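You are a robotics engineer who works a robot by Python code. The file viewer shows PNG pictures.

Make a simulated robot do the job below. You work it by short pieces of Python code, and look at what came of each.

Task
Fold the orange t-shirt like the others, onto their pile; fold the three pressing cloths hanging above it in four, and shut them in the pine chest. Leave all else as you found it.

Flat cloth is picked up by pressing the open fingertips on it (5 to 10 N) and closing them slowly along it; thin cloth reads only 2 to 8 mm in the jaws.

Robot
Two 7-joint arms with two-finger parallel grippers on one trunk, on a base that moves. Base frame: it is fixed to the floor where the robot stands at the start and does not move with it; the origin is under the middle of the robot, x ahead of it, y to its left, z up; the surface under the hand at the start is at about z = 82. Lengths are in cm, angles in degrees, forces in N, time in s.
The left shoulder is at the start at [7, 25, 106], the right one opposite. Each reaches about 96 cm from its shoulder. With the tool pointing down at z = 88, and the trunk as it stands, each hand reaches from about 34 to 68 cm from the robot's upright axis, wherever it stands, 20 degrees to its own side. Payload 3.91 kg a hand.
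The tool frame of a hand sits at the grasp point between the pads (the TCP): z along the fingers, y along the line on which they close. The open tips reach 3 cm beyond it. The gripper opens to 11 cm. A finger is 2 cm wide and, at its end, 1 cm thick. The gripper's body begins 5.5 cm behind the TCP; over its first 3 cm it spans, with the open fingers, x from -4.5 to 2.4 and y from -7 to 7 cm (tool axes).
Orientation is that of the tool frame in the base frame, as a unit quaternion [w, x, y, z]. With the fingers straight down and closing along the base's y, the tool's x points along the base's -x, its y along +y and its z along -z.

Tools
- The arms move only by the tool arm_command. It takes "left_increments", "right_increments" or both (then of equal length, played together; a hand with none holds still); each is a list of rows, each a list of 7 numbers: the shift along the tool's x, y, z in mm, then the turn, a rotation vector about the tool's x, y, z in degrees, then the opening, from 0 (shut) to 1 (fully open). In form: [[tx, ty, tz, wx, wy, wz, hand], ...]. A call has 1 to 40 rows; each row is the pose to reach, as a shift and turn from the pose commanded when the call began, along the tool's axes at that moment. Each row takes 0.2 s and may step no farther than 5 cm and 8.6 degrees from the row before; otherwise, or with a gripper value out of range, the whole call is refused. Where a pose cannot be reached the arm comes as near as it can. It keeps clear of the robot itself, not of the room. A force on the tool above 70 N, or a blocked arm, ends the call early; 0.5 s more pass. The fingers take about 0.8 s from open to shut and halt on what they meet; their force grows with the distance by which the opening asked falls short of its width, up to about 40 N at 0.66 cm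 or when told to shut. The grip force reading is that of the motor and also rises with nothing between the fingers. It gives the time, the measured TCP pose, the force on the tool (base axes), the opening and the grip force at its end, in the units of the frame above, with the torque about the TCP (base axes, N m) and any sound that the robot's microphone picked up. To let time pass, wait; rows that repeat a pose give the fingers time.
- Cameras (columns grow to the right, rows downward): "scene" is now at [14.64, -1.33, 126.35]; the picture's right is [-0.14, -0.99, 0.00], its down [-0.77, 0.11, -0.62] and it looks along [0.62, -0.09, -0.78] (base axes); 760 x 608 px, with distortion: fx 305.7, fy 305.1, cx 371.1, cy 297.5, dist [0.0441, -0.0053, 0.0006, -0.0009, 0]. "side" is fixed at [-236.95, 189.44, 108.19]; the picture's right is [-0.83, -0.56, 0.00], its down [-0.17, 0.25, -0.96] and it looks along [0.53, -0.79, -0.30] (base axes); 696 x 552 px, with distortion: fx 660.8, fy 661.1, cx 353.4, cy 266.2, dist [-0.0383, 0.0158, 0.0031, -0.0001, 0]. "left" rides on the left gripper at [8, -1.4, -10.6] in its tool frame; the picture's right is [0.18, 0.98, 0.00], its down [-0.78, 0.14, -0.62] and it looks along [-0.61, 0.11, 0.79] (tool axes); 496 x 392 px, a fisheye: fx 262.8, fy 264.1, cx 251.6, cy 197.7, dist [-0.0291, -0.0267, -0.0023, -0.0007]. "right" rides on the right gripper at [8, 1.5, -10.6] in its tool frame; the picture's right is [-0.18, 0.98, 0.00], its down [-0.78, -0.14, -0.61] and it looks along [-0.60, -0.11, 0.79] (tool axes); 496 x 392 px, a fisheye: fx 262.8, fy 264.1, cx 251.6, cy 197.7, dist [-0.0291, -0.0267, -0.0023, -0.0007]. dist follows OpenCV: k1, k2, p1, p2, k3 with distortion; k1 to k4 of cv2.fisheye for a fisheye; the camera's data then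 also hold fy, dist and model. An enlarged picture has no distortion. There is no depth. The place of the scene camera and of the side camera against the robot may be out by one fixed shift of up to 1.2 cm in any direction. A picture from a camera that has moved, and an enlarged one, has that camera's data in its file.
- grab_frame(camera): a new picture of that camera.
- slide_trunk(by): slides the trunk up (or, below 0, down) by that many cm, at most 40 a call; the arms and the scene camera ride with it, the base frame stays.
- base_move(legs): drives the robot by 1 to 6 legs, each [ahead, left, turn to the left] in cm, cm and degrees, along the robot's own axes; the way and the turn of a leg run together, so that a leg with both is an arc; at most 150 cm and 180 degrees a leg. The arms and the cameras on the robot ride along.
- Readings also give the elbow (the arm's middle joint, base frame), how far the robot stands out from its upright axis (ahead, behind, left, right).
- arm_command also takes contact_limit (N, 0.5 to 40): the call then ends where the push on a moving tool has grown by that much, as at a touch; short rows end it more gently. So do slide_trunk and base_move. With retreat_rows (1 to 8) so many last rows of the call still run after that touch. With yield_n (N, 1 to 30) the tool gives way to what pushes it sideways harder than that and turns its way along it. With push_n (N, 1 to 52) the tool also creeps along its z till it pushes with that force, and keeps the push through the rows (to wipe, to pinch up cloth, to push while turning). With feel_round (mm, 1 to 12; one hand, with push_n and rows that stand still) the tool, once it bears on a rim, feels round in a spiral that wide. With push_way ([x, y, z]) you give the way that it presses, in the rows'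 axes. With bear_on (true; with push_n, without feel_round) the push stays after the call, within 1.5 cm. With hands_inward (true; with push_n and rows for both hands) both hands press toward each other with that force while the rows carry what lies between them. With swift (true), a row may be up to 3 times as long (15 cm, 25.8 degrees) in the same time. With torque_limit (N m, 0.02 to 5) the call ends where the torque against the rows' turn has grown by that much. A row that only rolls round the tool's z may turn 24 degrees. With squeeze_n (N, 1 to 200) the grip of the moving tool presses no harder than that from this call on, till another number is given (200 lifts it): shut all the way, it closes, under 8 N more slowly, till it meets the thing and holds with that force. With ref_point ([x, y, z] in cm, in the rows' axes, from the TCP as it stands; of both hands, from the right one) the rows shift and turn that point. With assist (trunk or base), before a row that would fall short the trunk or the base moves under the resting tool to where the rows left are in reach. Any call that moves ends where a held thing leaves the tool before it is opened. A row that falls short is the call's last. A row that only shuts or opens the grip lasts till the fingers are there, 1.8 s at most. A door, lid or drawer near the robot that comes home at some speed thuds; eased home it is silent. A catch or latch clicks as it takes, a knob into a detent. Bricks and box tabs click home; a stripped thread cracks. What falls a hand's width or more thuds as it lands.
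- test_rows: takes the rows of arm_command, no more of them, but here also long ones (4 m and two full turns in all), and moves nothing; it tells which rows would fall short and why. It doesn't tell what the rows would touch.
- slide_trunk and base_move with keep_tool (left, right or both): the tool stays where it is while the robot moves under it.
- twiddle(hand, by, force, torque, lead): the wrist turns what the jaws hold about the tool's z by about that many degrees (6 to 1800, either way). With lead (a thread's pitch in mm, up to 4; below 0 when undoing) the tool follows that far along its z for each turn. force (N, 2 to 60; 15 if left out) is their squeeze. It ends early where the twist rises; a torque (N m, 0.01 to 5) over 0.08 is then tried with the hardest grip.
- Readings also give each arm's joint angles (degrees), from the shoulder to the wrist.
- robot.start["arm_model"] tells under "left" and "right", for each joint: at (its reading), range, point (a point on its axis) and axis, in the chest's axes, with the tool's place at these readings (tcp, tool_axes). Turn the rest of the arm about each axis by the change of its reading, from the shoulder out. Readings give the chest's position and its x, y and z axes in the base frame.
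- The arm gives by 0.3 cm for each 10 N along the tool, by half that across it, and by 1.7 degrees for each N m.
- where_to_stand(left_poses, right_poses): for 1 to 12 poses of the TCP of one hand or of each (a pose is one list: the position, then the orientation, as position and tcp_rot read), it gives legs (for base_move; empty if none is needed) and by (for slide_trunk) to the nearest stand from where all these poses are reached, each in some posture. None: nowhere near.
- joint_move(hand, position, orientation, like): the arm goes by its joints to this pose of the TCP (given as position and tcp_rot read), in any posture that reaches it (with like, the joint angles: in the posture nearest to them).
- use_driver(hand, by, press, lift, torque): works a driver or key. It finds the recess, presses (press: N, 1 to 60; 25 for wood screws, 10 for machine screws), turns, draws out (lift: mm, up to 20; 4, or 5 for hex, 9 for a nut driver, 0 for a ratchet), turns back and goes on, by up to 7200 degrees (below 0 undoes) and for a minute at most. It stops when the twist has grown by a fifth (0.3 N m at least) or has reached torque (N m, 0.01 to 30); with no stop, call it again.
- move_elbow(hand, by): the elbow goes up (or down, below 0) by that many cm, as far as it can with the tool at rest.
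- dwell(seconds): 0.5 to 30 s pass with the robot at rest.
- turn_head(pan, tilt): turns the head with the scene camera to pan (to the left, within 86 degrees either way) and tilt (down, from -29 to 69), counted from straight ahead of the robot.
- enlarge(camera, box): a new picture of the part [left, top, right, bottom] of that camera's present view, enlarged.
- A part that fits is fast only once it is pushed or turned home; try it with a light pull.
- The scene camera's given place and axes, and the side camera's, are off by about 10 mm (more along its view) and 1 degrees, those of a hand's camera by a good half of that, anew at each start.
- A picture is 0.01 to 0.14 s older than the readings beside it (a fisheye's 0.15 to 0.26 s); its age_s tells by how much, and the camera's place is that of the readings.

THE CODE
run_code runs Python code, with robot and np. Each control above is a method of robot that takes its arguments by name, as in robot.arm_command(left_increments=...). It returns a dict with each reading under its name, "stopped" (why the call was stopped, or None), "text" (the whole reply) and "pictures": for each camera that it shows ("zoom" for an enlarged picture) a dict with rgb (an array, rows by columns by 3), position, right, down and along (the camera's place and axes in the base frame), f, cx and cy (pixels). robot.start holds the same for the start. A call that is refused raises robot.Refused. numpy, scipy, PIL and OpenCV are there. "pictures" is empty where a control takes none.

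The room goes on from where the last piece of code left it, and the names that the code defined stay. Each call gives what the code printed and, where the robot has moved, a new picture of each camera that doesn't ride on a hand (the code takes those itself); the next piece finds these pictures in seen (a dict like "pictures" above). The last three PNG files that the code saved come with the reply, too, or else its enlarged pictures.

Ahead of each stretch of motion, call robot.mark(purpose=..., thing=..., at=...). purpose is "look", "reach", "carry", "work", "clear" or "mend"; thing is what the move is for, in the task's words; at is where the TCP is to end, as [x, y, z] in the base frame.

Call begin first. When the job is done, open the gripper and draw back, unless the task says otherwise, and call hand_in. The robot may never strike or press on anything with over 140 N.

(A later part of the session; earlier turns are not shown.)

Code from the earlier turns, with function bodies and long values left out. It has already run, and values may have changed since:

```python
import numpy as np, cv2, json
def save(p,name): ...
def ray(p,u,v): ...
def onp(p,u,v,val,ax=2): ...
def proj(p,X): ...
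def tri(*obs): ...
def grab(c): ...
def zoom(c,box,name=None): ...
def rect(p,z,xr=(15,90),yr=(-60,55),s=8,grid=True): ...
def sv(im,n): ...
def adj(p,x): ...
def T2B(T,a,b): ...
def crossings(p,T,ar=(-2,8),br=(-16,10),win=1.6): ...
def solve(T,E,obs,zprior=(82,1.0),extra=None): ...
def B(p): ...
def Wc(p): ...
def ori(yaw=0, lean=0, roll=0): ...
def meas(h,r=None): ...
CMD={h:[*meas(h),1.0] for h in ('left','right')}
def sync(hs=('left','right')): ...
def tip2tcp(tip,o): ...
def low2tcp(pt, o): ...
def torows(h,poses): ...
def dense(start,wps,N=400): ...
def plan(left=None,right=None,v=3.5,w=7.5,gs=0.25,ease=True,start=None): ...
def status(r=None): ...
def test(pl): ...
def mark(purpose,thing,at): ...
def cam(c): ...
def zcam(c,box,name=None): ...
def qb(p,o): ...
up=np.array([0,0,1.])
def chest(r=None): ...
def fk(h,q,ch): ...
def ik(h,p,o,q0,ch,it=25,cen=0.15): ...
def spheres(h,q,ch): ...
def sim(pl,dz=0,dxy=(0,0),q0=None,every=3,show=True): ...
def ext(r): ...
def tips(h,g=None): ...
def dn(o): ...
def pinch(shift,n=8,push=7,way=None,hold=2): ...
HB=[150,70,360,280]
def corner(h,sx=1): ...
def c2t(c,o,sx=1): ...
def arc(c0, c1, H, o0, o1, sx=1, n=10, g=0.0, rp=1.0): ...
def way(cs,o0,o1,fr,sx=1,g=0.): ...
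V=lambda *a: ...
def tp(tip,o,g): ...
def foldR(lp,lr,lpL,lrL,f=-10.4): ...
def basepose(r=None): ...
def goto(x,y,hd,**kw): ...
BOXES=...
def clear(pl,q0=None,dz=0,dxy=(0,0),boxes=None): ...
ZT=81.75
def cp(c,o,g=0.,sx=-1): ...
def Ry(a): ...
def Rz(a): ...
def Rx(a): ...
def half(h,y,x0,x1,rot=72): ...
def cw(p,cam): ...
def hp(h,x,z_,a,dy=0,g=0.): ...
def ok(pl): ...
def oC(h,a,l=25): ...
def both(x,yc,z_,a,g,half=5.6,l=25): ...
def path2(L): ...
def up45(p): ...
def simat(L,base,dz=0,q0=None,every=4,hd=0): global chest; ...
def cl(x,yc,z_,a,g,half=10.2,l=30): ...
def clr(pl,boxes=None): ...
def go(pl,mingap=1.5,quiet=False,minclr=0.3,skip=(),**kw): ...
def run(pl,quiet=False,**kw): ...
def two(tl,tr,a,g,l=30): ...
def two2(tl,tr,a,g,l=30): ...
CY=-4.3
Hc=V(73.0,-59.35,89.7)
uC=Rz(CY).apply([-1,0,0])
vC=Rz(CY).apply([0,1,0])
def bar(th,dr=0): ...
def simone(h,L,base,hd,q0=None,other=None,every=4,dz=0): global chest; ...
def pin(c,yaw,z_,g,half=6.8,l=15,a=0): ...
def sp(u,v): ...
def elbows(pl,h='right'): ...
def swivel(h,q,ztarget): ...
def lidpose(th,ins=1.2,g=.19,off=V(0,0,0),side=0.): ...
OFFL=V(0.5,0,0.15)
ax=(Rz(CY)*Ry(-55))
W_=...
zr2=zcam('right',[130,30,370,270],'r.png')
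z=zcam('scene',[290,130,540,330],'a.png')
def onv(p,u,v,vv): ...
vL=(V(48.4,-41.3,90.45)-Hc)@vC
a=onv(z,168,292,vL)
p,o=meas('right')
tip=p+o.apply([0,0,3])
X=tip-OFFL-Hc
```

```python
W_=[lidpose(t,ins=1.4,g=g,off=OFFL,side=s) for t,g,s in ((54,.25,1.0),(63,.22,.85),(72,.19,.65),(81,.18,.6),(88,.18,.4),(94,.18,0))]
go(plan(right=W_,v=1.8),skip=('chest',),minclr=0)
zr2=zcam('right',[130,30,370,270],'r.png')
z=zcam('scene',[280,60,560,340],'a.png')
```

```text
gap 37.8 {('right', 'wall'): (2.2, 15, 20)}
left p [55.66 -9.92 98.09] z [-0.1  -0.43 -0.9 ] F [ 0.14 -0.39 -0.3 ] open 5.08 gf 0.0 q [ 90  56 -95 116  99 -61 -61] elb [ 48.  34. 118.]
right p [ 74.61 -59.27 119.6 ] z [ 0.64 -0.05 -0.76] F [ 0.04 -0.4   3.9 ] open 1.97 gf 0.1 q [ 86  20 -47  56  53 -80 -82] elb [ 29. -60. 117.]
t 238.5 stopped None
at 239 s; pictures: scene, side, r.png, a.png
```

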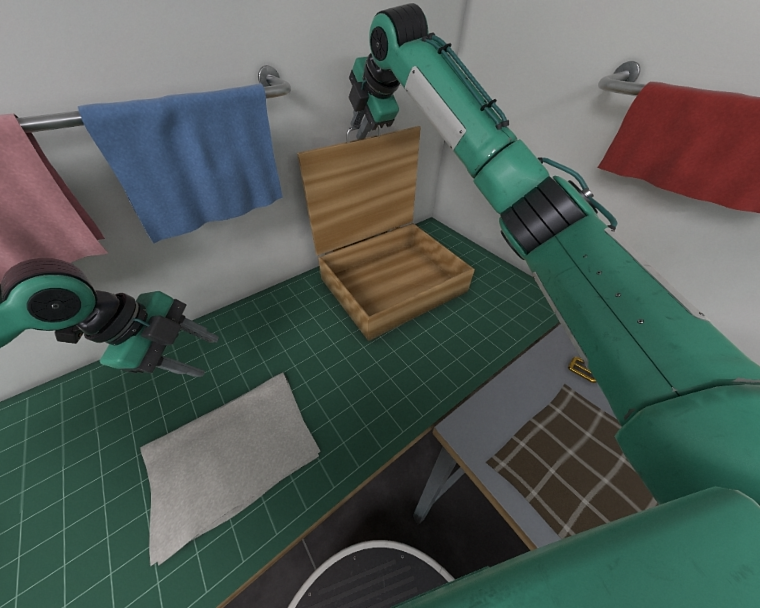

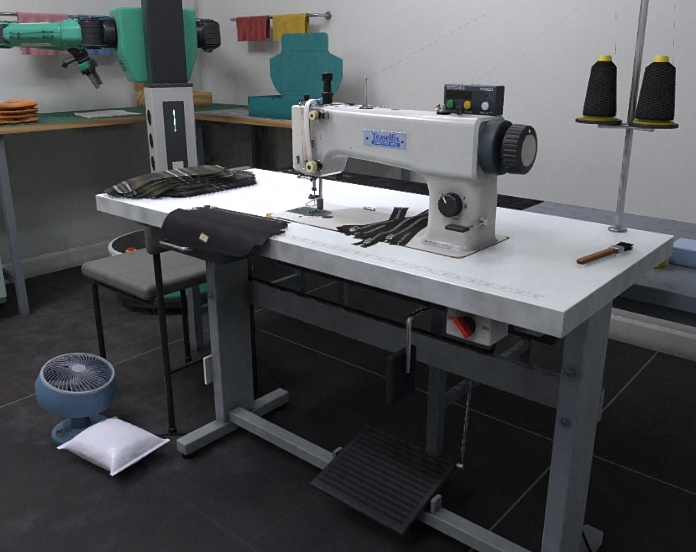

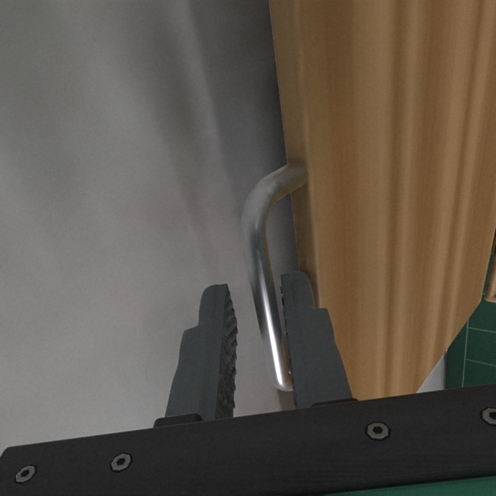

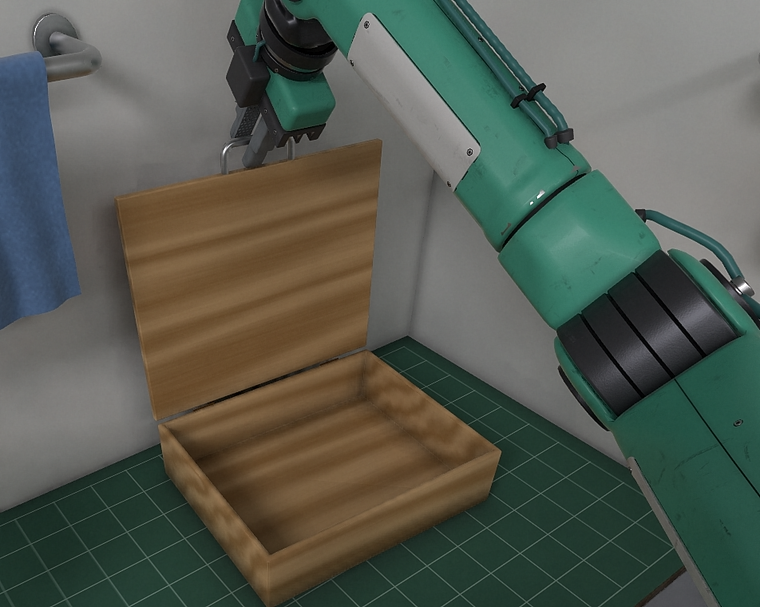

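```python
a=onv(z,116,199,vL); print(a,np.degrees(np.arctan2(a[1],a[0])))
p,o,g=CMD['right']
r=run({'right':[(p+V(0.1,0,0.4),o,g),(p+V(0.5,0,0.7),o,g),(p+V(0.8,0,0.7),o,g),(p+V(0.8,0,0.7),o,g)]})
zr2=zcam('right',[130,30,370,270],'r.png')
z=zcam('scene',[280,60,560,340],'a.png')
```

```text
[-1.28 26.03] 92.82058973700471
left p [55.69 -9.93 98.07] z [-0.1  -0.43 -0.9 ] F [ 0.14 -0.39 -0.2 ] open 5.08 gf 0.0 q [ 90  56 -95 116  99 -61 -61] elb [ 48.  34. 118.]
right p [ 75.4  -59.33 120.11] z [ 0.64 -0.06 -0.76] F [-0.12  0.19 -0.4 ] open 2.0 gf 0.1 q [ 87  19 -47  53  53 -80 -82] elb [ 30. -59. 117.]
t 240.3 stopped None
at 240 s; pictures: scene, side, r.png, a.png
```

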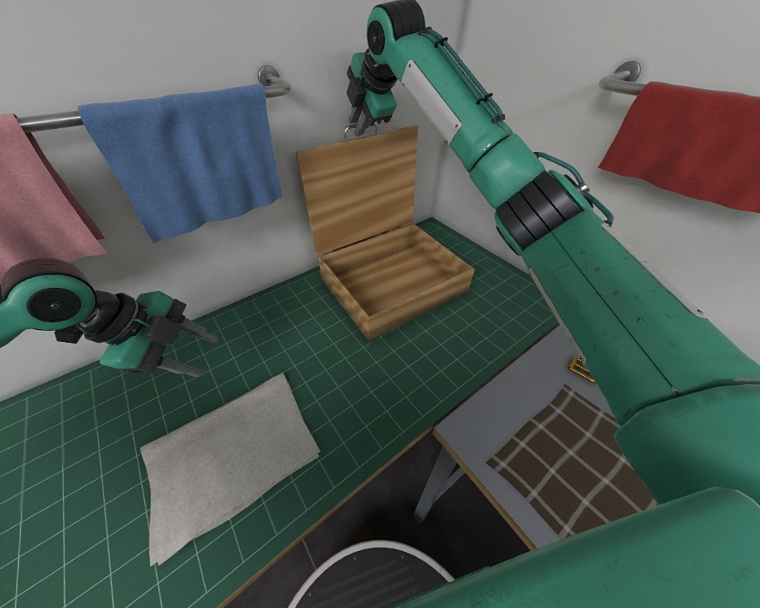

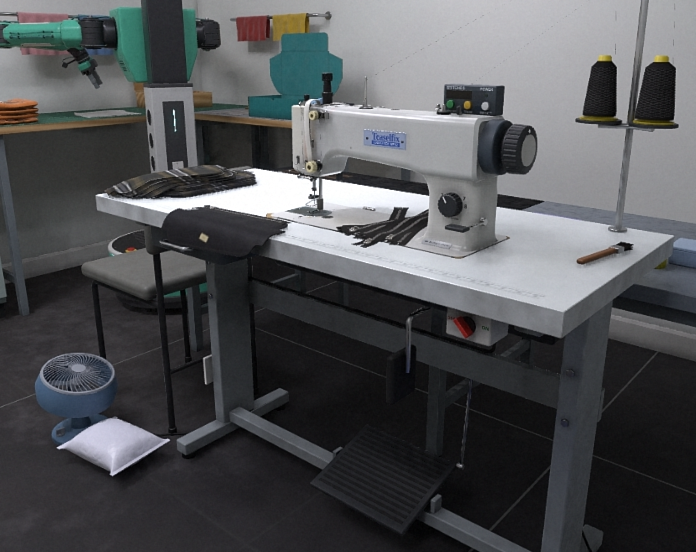

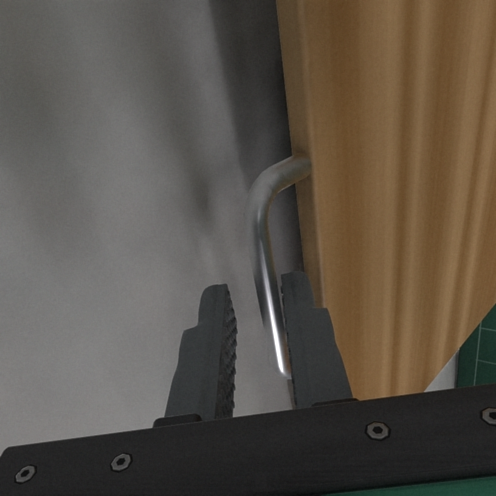

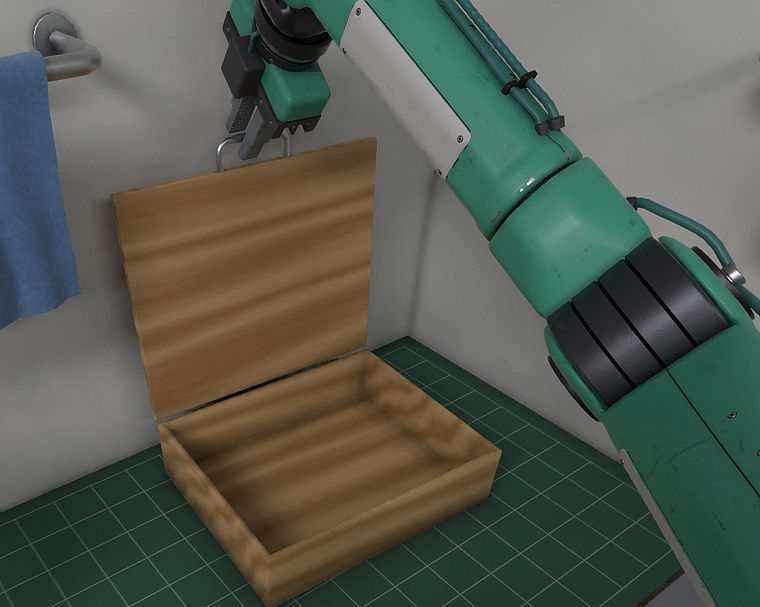

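```python
zw2=zcam('scene',[110,360,370,568],'a.png')
def quad(p,pts,h=0.3): 
    Q=np.array([onp(p,u,v,ZT+h) for u,v in pts]); print(Q); return Q
s8=cam('scene')
Q=quad(s8,[(141,446),(283,374),(319,455),(154,563)])
far=(Q[0]+Q[1])/2; near=(Q[2]+Q[3])/2; cen=(far+near)/2; yawM=np.degrees(np.arctan2(*(far-near)[[1,0]]))-90; print(cen,yawM,np.linalg.norm(far-near))
LIDP=[*CMD['right']]
BOXES['lid']=(V(71,-76,88),V(79,-42.5,119))
p,o,g=CMD['right']; zt=o.apply([0,0,1])
mark('clear','pine chest',p-6*zt)
go(plan(right=[(p-5*zt,o,g)],v=1.5),skip=('lid',),quiet=True)
P0=pin(cen[:2]+[0.6,0],yawM,84.0,.5,half=6.4)
wr=[(V(56,-48,116),Rz(-25)*oC('right',25,5),.3),(V(42,-28,103),Rz(-62)*oC('right',8,12),.5),(P0['right'][0]+V(-1,-2,5),P0['right'][1],.5),P0['right']]
wl=[(V(55,-8,97),Rz(-55)*oC('left',10,20),.5),(V(54,-7.5,95),Rz(-80)*oC('left',3,16),.5),(P0['left'][0]+V(0.5,0,4),P0['left'][1],.5),P0['left']]
pl=plan(left=wl,right=wr); q=sim(pl,every=4); print(clr(pl)); test(pl)
```

```text
[[ 53.86   4.76  82.05]
 [ 52.1  -21.34  82.05]
 [ 33.43 -19.67  82.05]
 [ 35.17   5.69  82.05]]
[43.64 -7.64 82.05] -93.9753605457727 18.72736853897167
gap 44.3 {('right', 'wall'): (1.7, 0, 20), ('right', 'lid'): (-1.2, 0, 20)}
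0 err 0.0 gap 44.1 tab 19.2 xhi 73 [ 87  56 -91 115  98 -64 -62] [ 89  25 -51  62  59 -84 -76]
4 err 0.0 gap 37.1 tab 19.0 xhi 65 [ 84  56 -88 114 100 -70 -69] [ 90  35 -64  87  69 -92 -46]
8 err 0.0 gap 28.1 tab 18.5 xhi 64 [ 83  54 -87 112 101 -76 -77] [ 97  39 -80 107  80 -91 -11]
12 err 0.0 gap 19.6 tab 18.0 xhi 64 [ 84  52 -89 111 101 -81 -86] [100  34 -90 120  83 -87  26]
16 err 0.0 gap 13.0 tab 16.9 xhi 64 [ 85  49 -92 110 101 -84 -93] [ 98  21 -96 125  80 -83  63]
20 err 0.0 gap 11.0 tab 14.8 xhi 62 [ 84  47 -95 110  98 -84 -98] [  93    2 -102  121   72  -82   97]
24 err 0.0 gap 9.6 tab 9.6 xhi 61 [  80   45  -97  109   93  -82 -101] [  83   -6 -106  113   63  -83  107]
{'err': 0.0, 'gap': 9.6, 'table': 9.6, 'xmax': 73.0}
{('left', 'table'): (2.1, 'row', 24, 'sph', 20), ('right', 'wall'): (5.8, 'row', 0, 'sph', 20), ('right', 'rail'): (6.1, 'row', 3, 'sph', 17), ('right', 'lid'): (1.3, 'row', 1, 'sph', 20), ('right', 'redcloths'): (7.2, 'row', 8, 'sph', 5), ('right', 'table'): (2.1, 'row', 24, 'sph', 20)}
25 every row is in reach
at 242 s; pictures: scene, side, a.png
```

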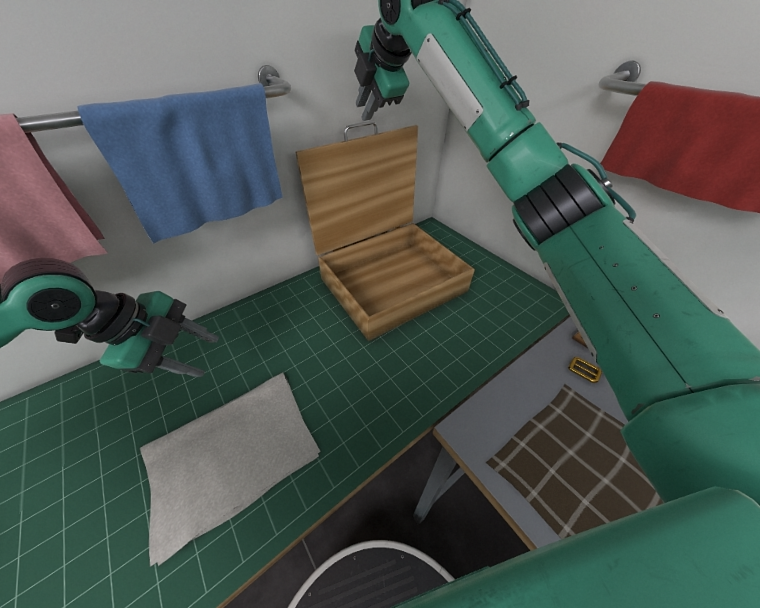

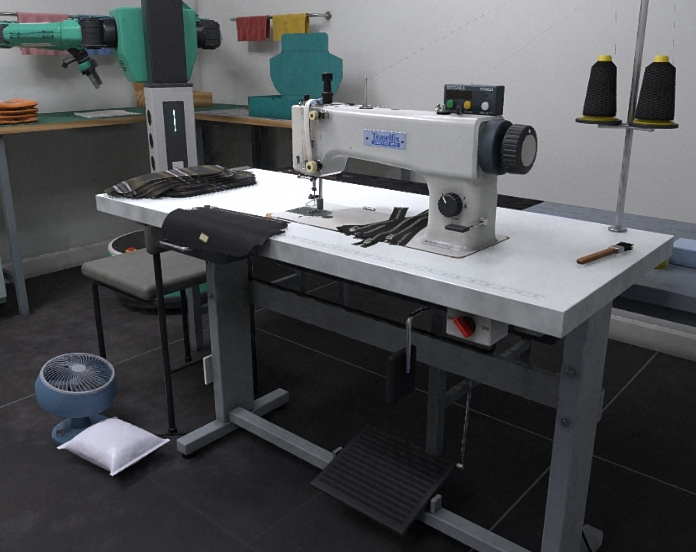

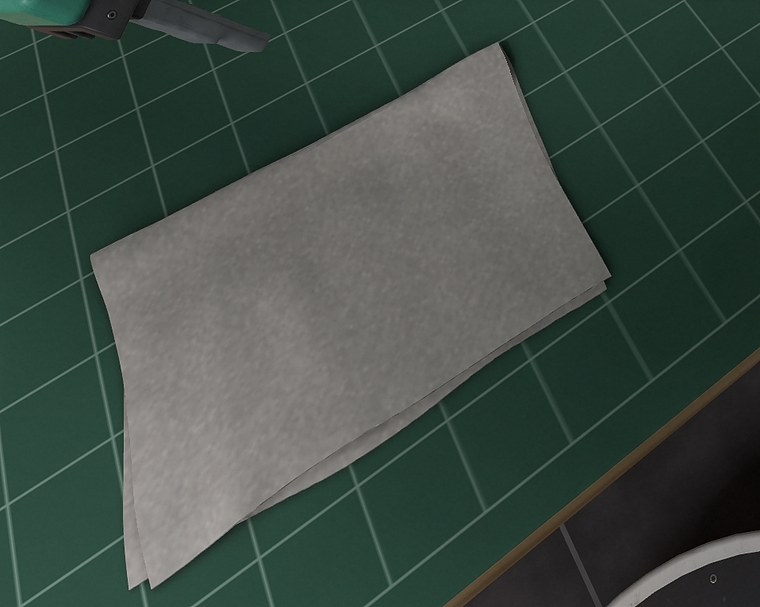

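```python
mark('reach','white pressing cloth',P0['right'][0]-2*up)
go(pl)
l1=cam('left'); r1=cam('right'); sv(np.concatenate([l1['rgb'],r1['rgb']],1),'l.png')
sv(np.concatenate([rect(p,ZT+.3,xr=(28,60),yr=(-24,9),s=15) for p in (l1,r1)],1),'b.png')
print(corner('left'),corner('right'))
```

```text
gap 9.6 {('left', 'table'): (2.1, 24, 20), ('right', 'lid'): (1.3, 1, 20), ('right', 'table'): (2.1, 24, 20)}
left p [51.39 -8.07 86.85] z [-0.26  0.02 -0.97] F [-0.01  0.1  -0.3 ] open 5.37 gf 0.0 q [  85   45 -103  110   96  -78 -100] elb [ 52.  27. 115.]
right p [36.99 -7.08 86.78] z [ 0.25 -0.02 -0.97] F [-0.13  0.29 -0.1 ] open 5.39 gf 0.2 q [ 72  -3 -98 113  56 -95 101] elb [ 35. -44. 105.]
t 247.4 stopped None
[51.58 -8.09 83.69] [36.79 -7.09 83.62]
at 247 s; pictures: scene, side, l.png, b.png
```

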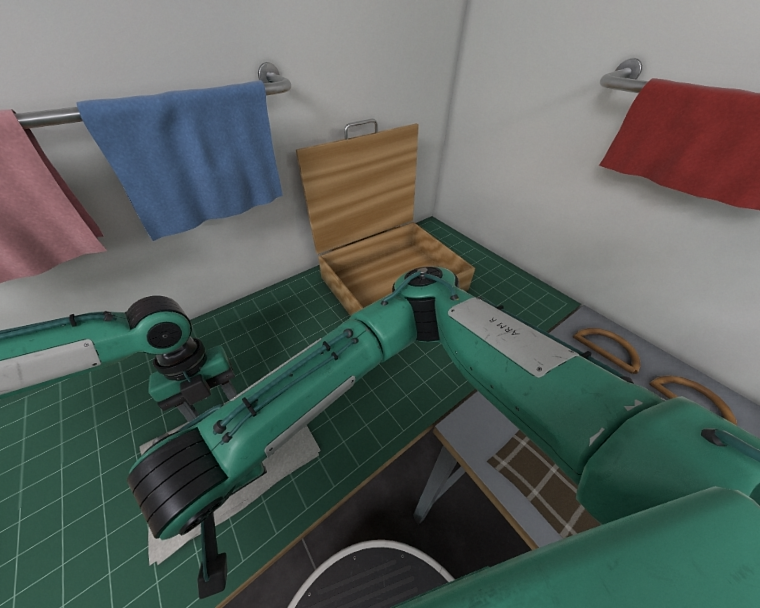

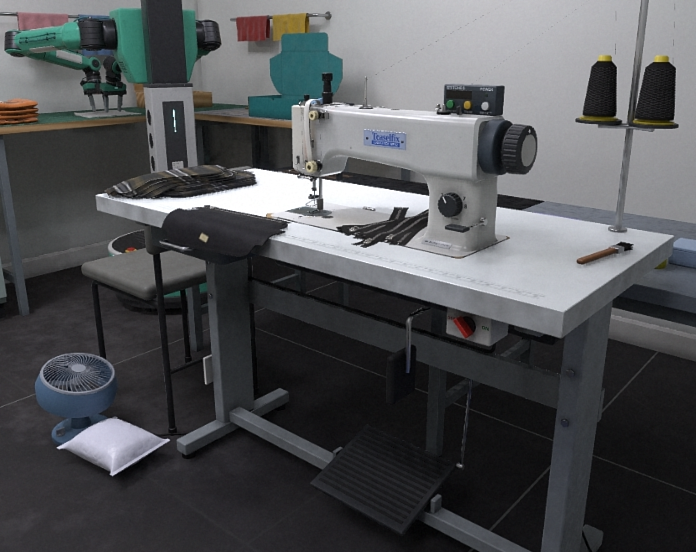

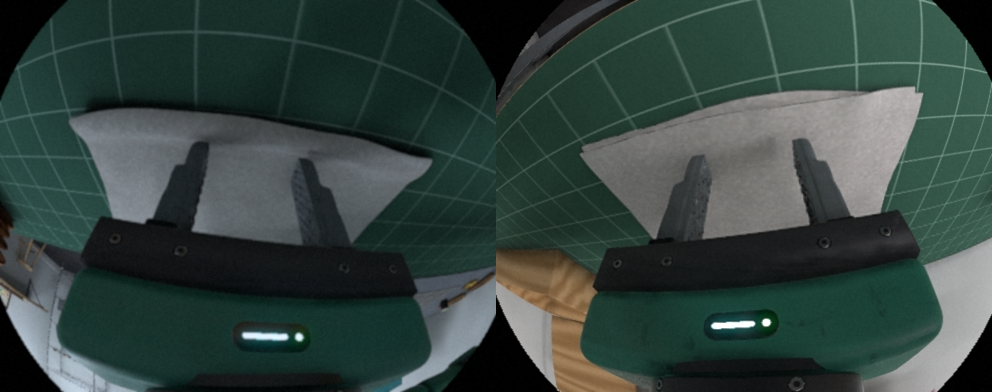

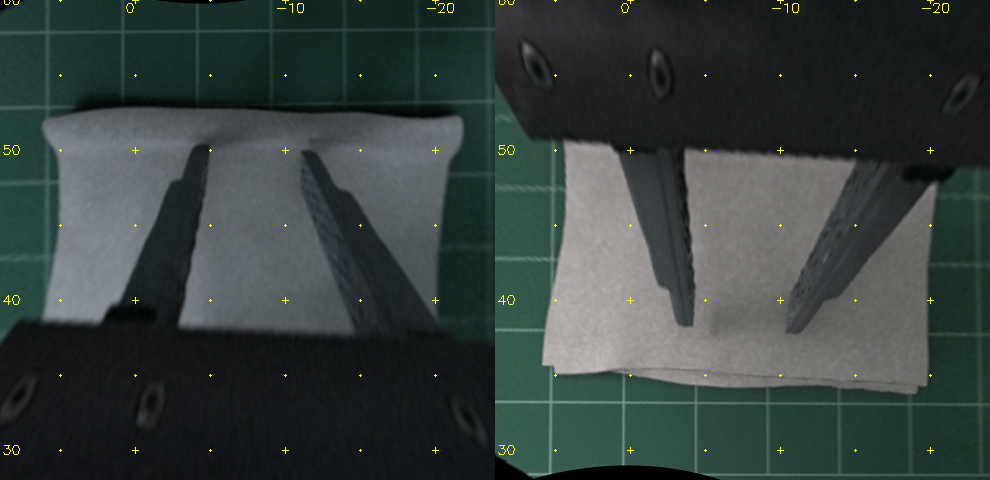

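```python
def press(dz,extra=None,push=7,n=6):
    pl={}
    for h in ('left','right'):
        p,o,g=CMD[h]; e=(extra or {}).get(h,V(0,0,0))
        pl[h]=[(p+e-(dz-0.4)*up,o,g)]+[(p+e-dz*up,o,g)]*n
    r=run(pl,push_n=push,push_way=dn(CMD['left'][1]),quiet=True)
    fz=[Wc(r[h+'_wrist_force'])[2] for h in ('left','right')]; print('Fz',fz,corner('left'),corner('right')); return min(fz)
f=press(1.1,{'left':V(0,0.2,0)})
if f>4:
    mark('work','white pressing cloth',CMD['right'][0])
    pinch({'left':[0,0,0],'right':[0,0,0]},n=11,push=7)
l1=cam('left'); r1=cam('right'); zl=zcam('left',HB); zr=zcam('right',HB)
sv(np.concatenate([l1['rgb'],r1['rgb']],1),'l.png'); sv(np.concatenate([zl['rgb'],zr['rgb']],1),'r.png')
```

```text
Fz [np.float64(6.999999999999999), np.float64(5.099999999999999)] [51.61 -7.88 82.59] [36.78 -7.11 82.15]
left p [51.32 -7.85 85.75] z [-0.26  0.02 -0.96] F [-1.34  1.27  6.9 ] open 0.52 gf 7.8 q [  84   45 -103  110   95  -78 -101] elb [ 52.  27. 114.]
right p [37.1  -7.11 85.31] z [ 0.26 -0.02 -0.97] F [ 1.06 -1.5   7.1 ] open 0.23 gf 40.1 q [ 70  -3 -99 112  54 -94 100] elb [ 34. -44. 104.]
t 258.5 stopped None
at 259 s; pictures: scene, side, l.png, r.png
```

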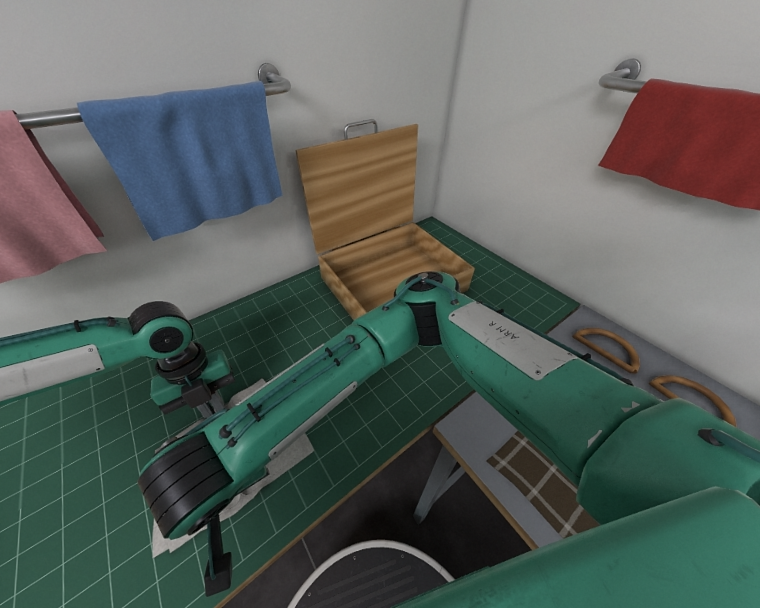

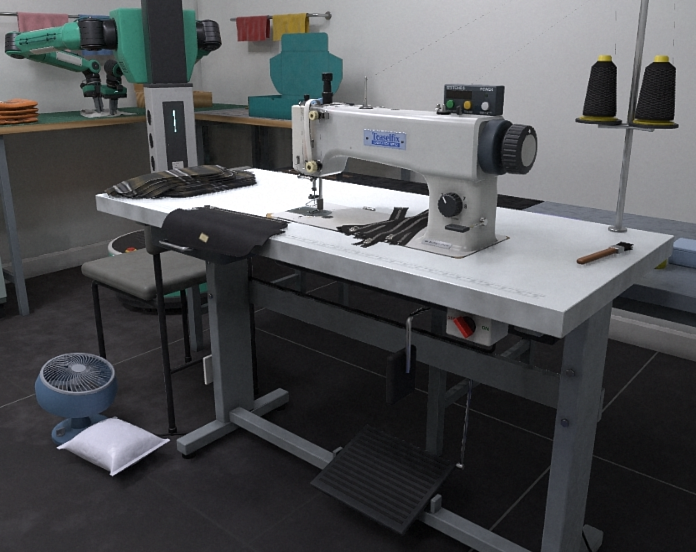

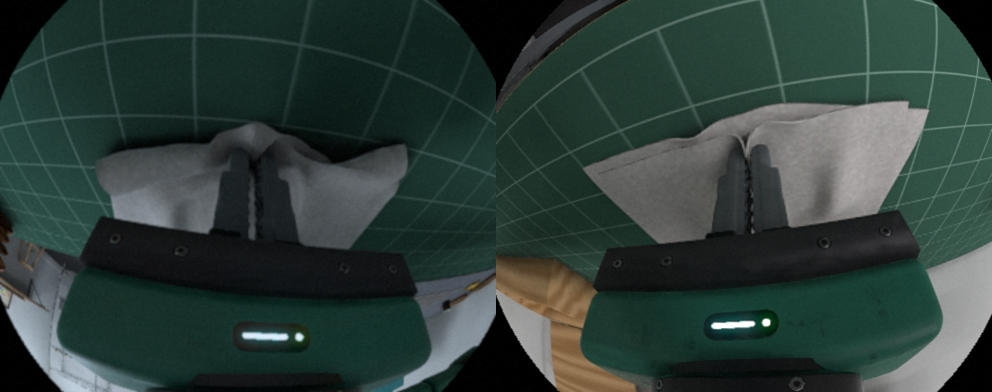

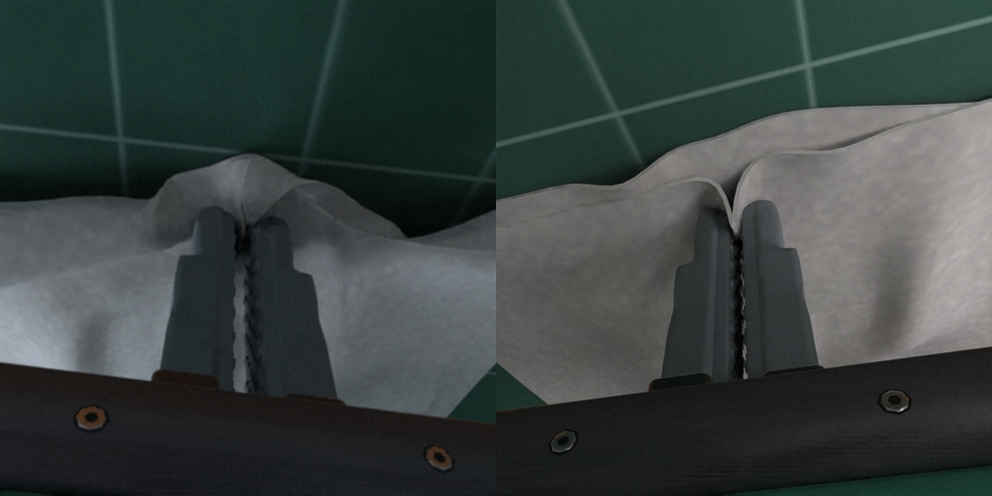

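```python
for u,v in [(150,162),(185,137),(230,120),(290,108),(350,104),(420,104)]: print(onp(zr,u,v,ZT+.25))
print('top',onp(zr,130,184,ZT+.4),onp(zr,400,130,ZT+.4),onp(zr,330,153,ZT+.5))
sv(rect(r1,ZT+.25,xr=(30,44),yr=(-21,7),s=32),'a.png')
```

```text
[34.74 -8.97 82.  ]
[34.24 -7.8  82.  ]
[34.08 -6.53 82.  ]
[34.16 -4.97 82.  ]
[34.47 -3.48 82.  ]
[34.96 -1.73 82.  ]
top [35.18 -9.74 82.15] [35.5  -2.26 82.15] [35.63 -4.15 82.25]
at 259 s; pictures: a.png
```

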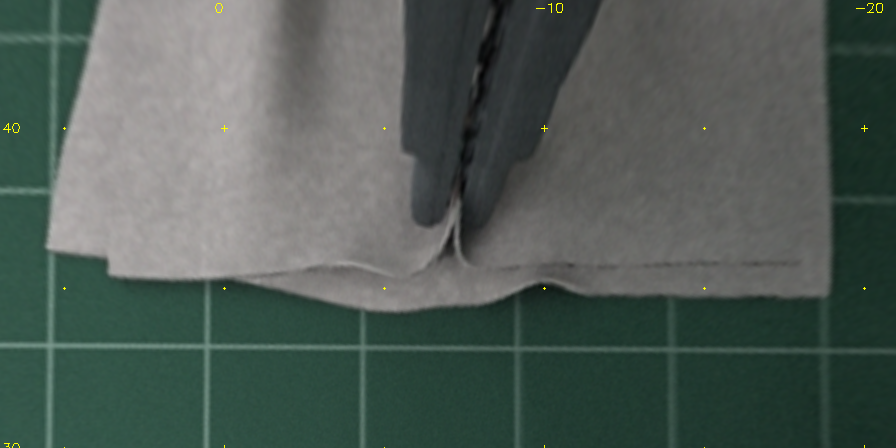

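```python
p,o,g=CMD['right']
mark('mend','white pressing cloth',p+V(-1.9,0.2,0))
r=run({'right':[(p,o,gg) for gg in (0.1,0.2,0.3,0.4,0.5)]},push_n=3,push_way=dn(o),quiet=True)
a1=zcam('right',[90,40,420,300])
p,o,g=CMD['right']; c=corner('right'); d=V(34.85-c[0],-6.9-c[1],0)
run({'right':[(p+0.6*up,o,.5),(p+d+0.7*up,o,.5)]},quiet=True)
r=run({'right':[(p+d+0.1*up,o,.5)]*6},push_n=11,push_way=dn(o),quiet=True); print(Wc(r['right_wrist_force']),corner('right'))
a2=zcam('right',[90,40,420,300])
pinch({'right':[0,0,0]},n=10,push=11)
a3=zcam('right',[90,40,420,300]); zr=zcam('right',HB)
sv(np.concatenate([np.concatenate([a1['rgb'],a2['rgb']],1),np.concatenate([a3['rgb'],zr['rgb']],1)],0),'r.png')
```

```text
[-0.72 -1.79 10.7 ] [34.96 -6.93 82.06]
left p [51.37 -7.85 85.74] z [-0.26  0.02 -0.96] F [-0.51  1.05  6.9 ] open 0.49 gf 6.4 q [  84   45 -103  110   95  -78 -101] elb [ 52.  27. 114.]
right p [35.14 -6.82 85.21] z [ 0.26 -0.02 -0.96] F [ 0.92  1.71 11.3 ] open 0.52 gf 9.0 q [ 69  -4 -99 115  52 -95 103] elb [ 34. -43. 103.]
t 277.6 stopped None
at 278 s; pictures: scene, side, r.png
```

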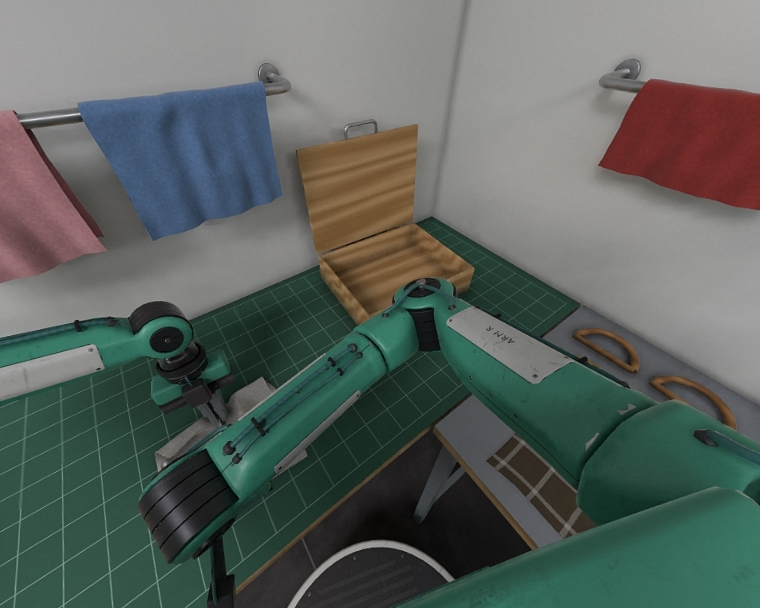

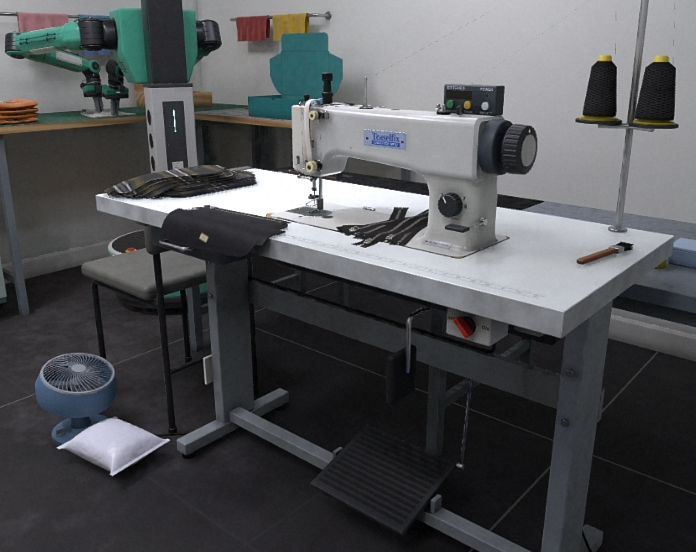

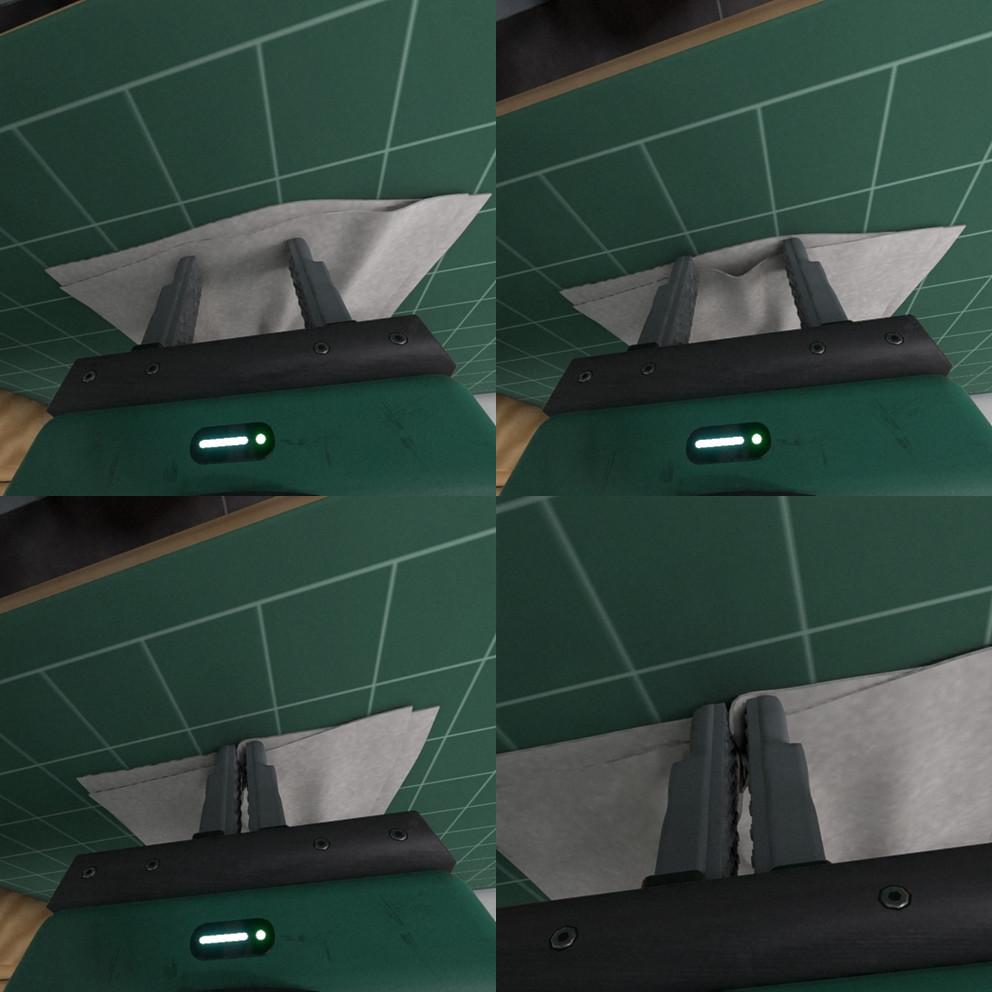

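```python
def tipnow(h): p,o=meas(h); return p+o.apply([0,0,3])
tl,tr=tipnow('left'),tipnow('right'); d=tl-tr
PH=dict(half=np.hypot(*d[:2])/2,dz=d[2]/2,yaw=np.degrees(np.arctan2(d[1],d[0]))-90,c=(tl+tr)/2); print(PH)
def pk(c,yaw,z_,g=0,a=0,dh=0):
    w=pin(c,yaw,z_,g,half=PH['half']+dh,a=a)
    return {h:(w[h][0]+s*PH['dz']*up,w[h][1],w[h][2]) for h,s in (('left',1),('right',-1))}
c=PH['c']
mark('work','white pressing cloth',pk(c,PH['yaw'],97)['right'][0])
go(plan(**path2([pk(c,PH['yaw'],90),pk(c+[0.5,-2,0],PH['yaw']+6,97.5)]),v=2.2))
l1=cam('left'); r1=cam('right'); sv(np.concatenate([l1['rgb'],r1['rgb']],1),'l.png')
zs_=zoom('side',[50,50,166,142],'a.png')
```

```text
{'half': np.float64(7.340242751697232), 'dz': np.float64(0.2642960240454215), 'yaw': np.float64(-93.59903403746293), 'c': array([43.25, -7.33, 82.58])}
gap 11.4 {('left', 'table'): (1.7, 0, 20), ('right', 'table'): (1.1, 0, 20)}
left p [ 51.91  -8.94 100.42] z [-0.26 -0.02 -0.97] F [-0.09 -0.11 -0.6 ] open 0.23 gf 40.0 q [ 96  46 -96 112 108 -87 -92] elb [ 52.  28. 121.]
right p [35.85 -9.69 99.7 ] z [ 0.25  0.01 -0.97] F [ 0.37  0.34 -0.5 ] open 0.41 gf 5.2 q [ 86   0 -87 122  74 -97  98] elb [ 36. -46. 115.]
t 280.1 stopped None
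at 281 s; pictures: scene, side, l.png, a.png
```

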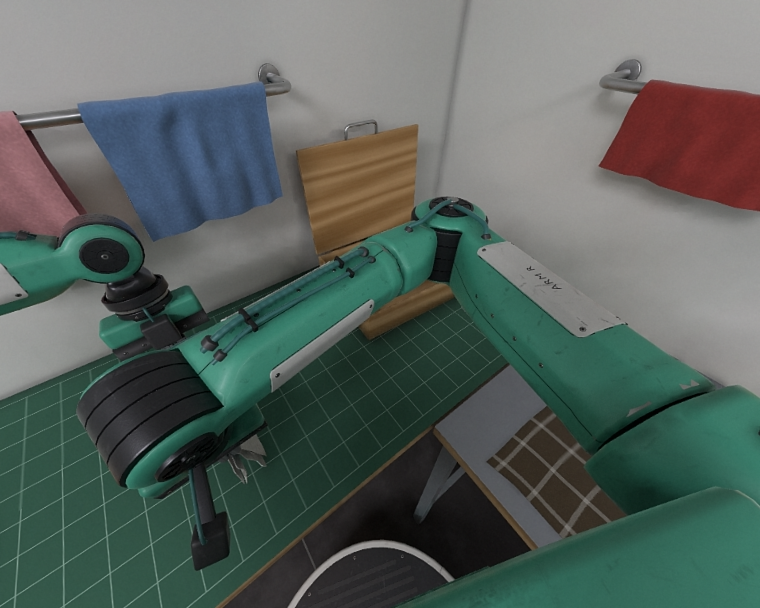

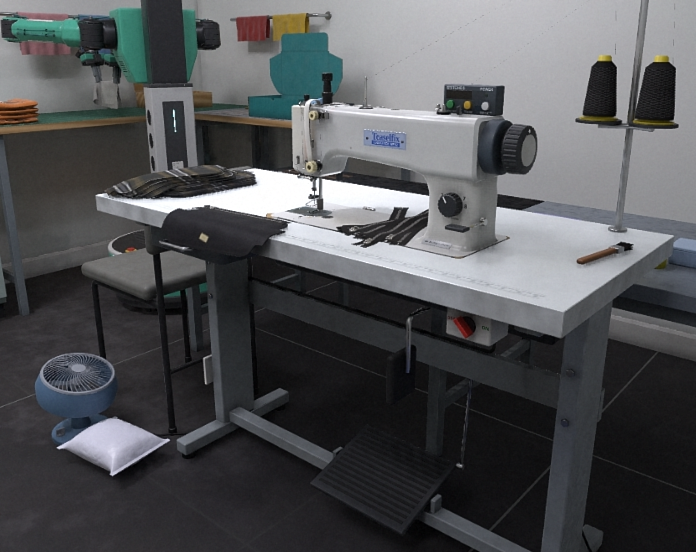

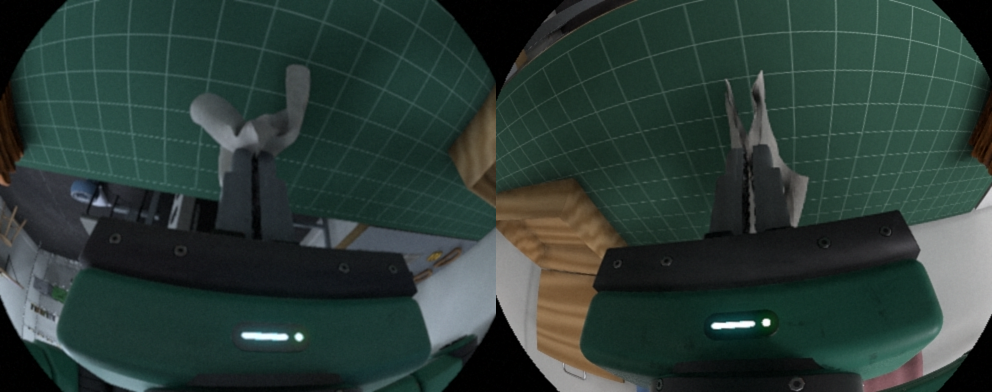

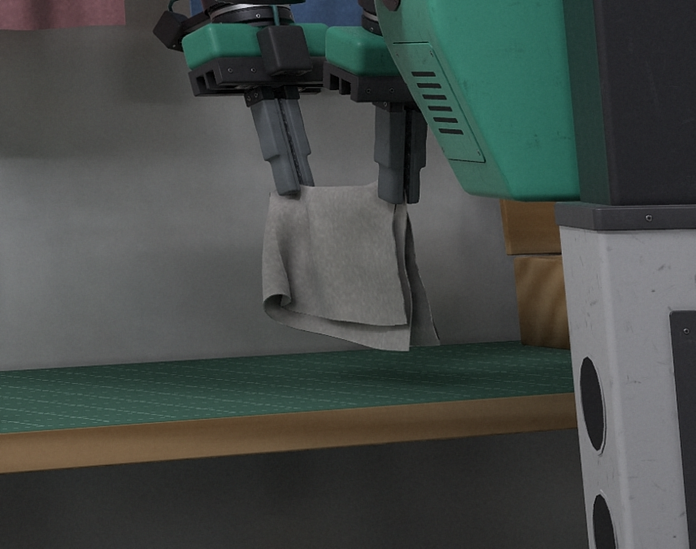

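```python
def CP(u,v): return (Hc+u*uC+v*vC)[:2]
del BOXES['chest']
BOXES['cfront']=(V(45.8,-74,80),V(49,-41.3,89.7)); BOXES['cleft']=(V(48,-44.2,80),V(74.3,-41.3,89.7)); BOXES['cright']=(V(46,-75.4,80),V(72,-72.4,89.7))
BOXES['lid']=(V(72,-76,88),V(79,-42.5,119))
def chestpath(zf,v=2.3):
    return [pk((44,-28),-55,99.5),pk((43,-46),-20,99),pk(CP(29.5,v),CY,97),pk(CP(24,v),CY,95),pk(CP(19,v),CY,92.5),pk(CP(15.5,v),CY,zf+4.2),pk(CP(12.3,v),CY,zf)]
pl=plan(**path2(chestpath(84.6)),v=2.6,w=6); q=sim(pl,every=4); print(clr(pl)); print(elbows(pl).min(0)); test(pl)
```

```text
0 err 0.0 gap 11.4 tab 23.0 xhi 65 [ 97  45 -96 111 109 -87 -91] [ 98   2 -94 123  79 -85  99]
4 err 0.0 gap 11.3 tab 24.2 xhi 65 [ 97  38 -95 107 109 -84 -75] [101  20 -96 131  82 -78  75]
8 err 0.0 gap 11.4 tab 24.8 xhi 63 [ 96  30 -93 103 108 -80 -57] [100  39 -96 132  86 -74  43]
12 err 0.0 gap 11.4 tab 24.8 xhi 62 [ 96  22 -93  99 104 -77 -37] [ 97  54 -93 127  93 -74   6]
16 err 0.0 gap 11.4 tab 24.5 xhi 61 [ 95  12 -92  94  99 -74 -15] [ 94  62 -91 116 100 -78 -30]
20 err 0.0 gap 11.5 tab 23.4 xhi 59 [ 94   0 -93  83  94 -73   2] [ 91  63 -90 100 104 -84 -63]
24 err 0.0 gap 11.5 tab 20.2 xhi 58 [ 90  -3 -92  71  91 -73   0] [ 88  53 -90  82 104 -85 -78]
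28 err 0.0 gap 11.5 tab 14.2 xhi 64 [ 83  -6 -91  53  89 -71 -16] [ 83  39 -89  61 102 -82 -86]
31 err 0.0 gap 11.5 tab 10.0 xhi 67 [ 79 -10 -89  41  87 -70 -24] [ 79  32 -88  48 101 -81 -92]
{'err': 0.0, 'gap': 11.3, 'table': 10.0, 'xmax': 66.9}
{('left', 'cfront'): (5.3, 'row', 25, 'sph', 20), ('left', 'cleft'): (1.3, 'row', 31, 'sph', 19), ('left', 'lid'): (2.4, 'row', 31, 'sph', 16), ('left', 'table'): (3.0, 'row', 31, 'sph', 20), ('right', 'redcloths'): (1.2, 'row', 18, 'sph', 5), ('right', 'cfront'): (4.3, 'row', 25, 'sph', 20), ('right', 'cright'): (2.7, 'row', 31, 'sph', 18), ('right', 'table'): (2.5, 'row', 31, 'sph', 20), ('right', 'lid'): (3.8, 'row', 31, 'sph', 17)}
[  4.65 -74.09 111.4 ]
32 every row is in reach
at 282 s; pictures: scene, side
```

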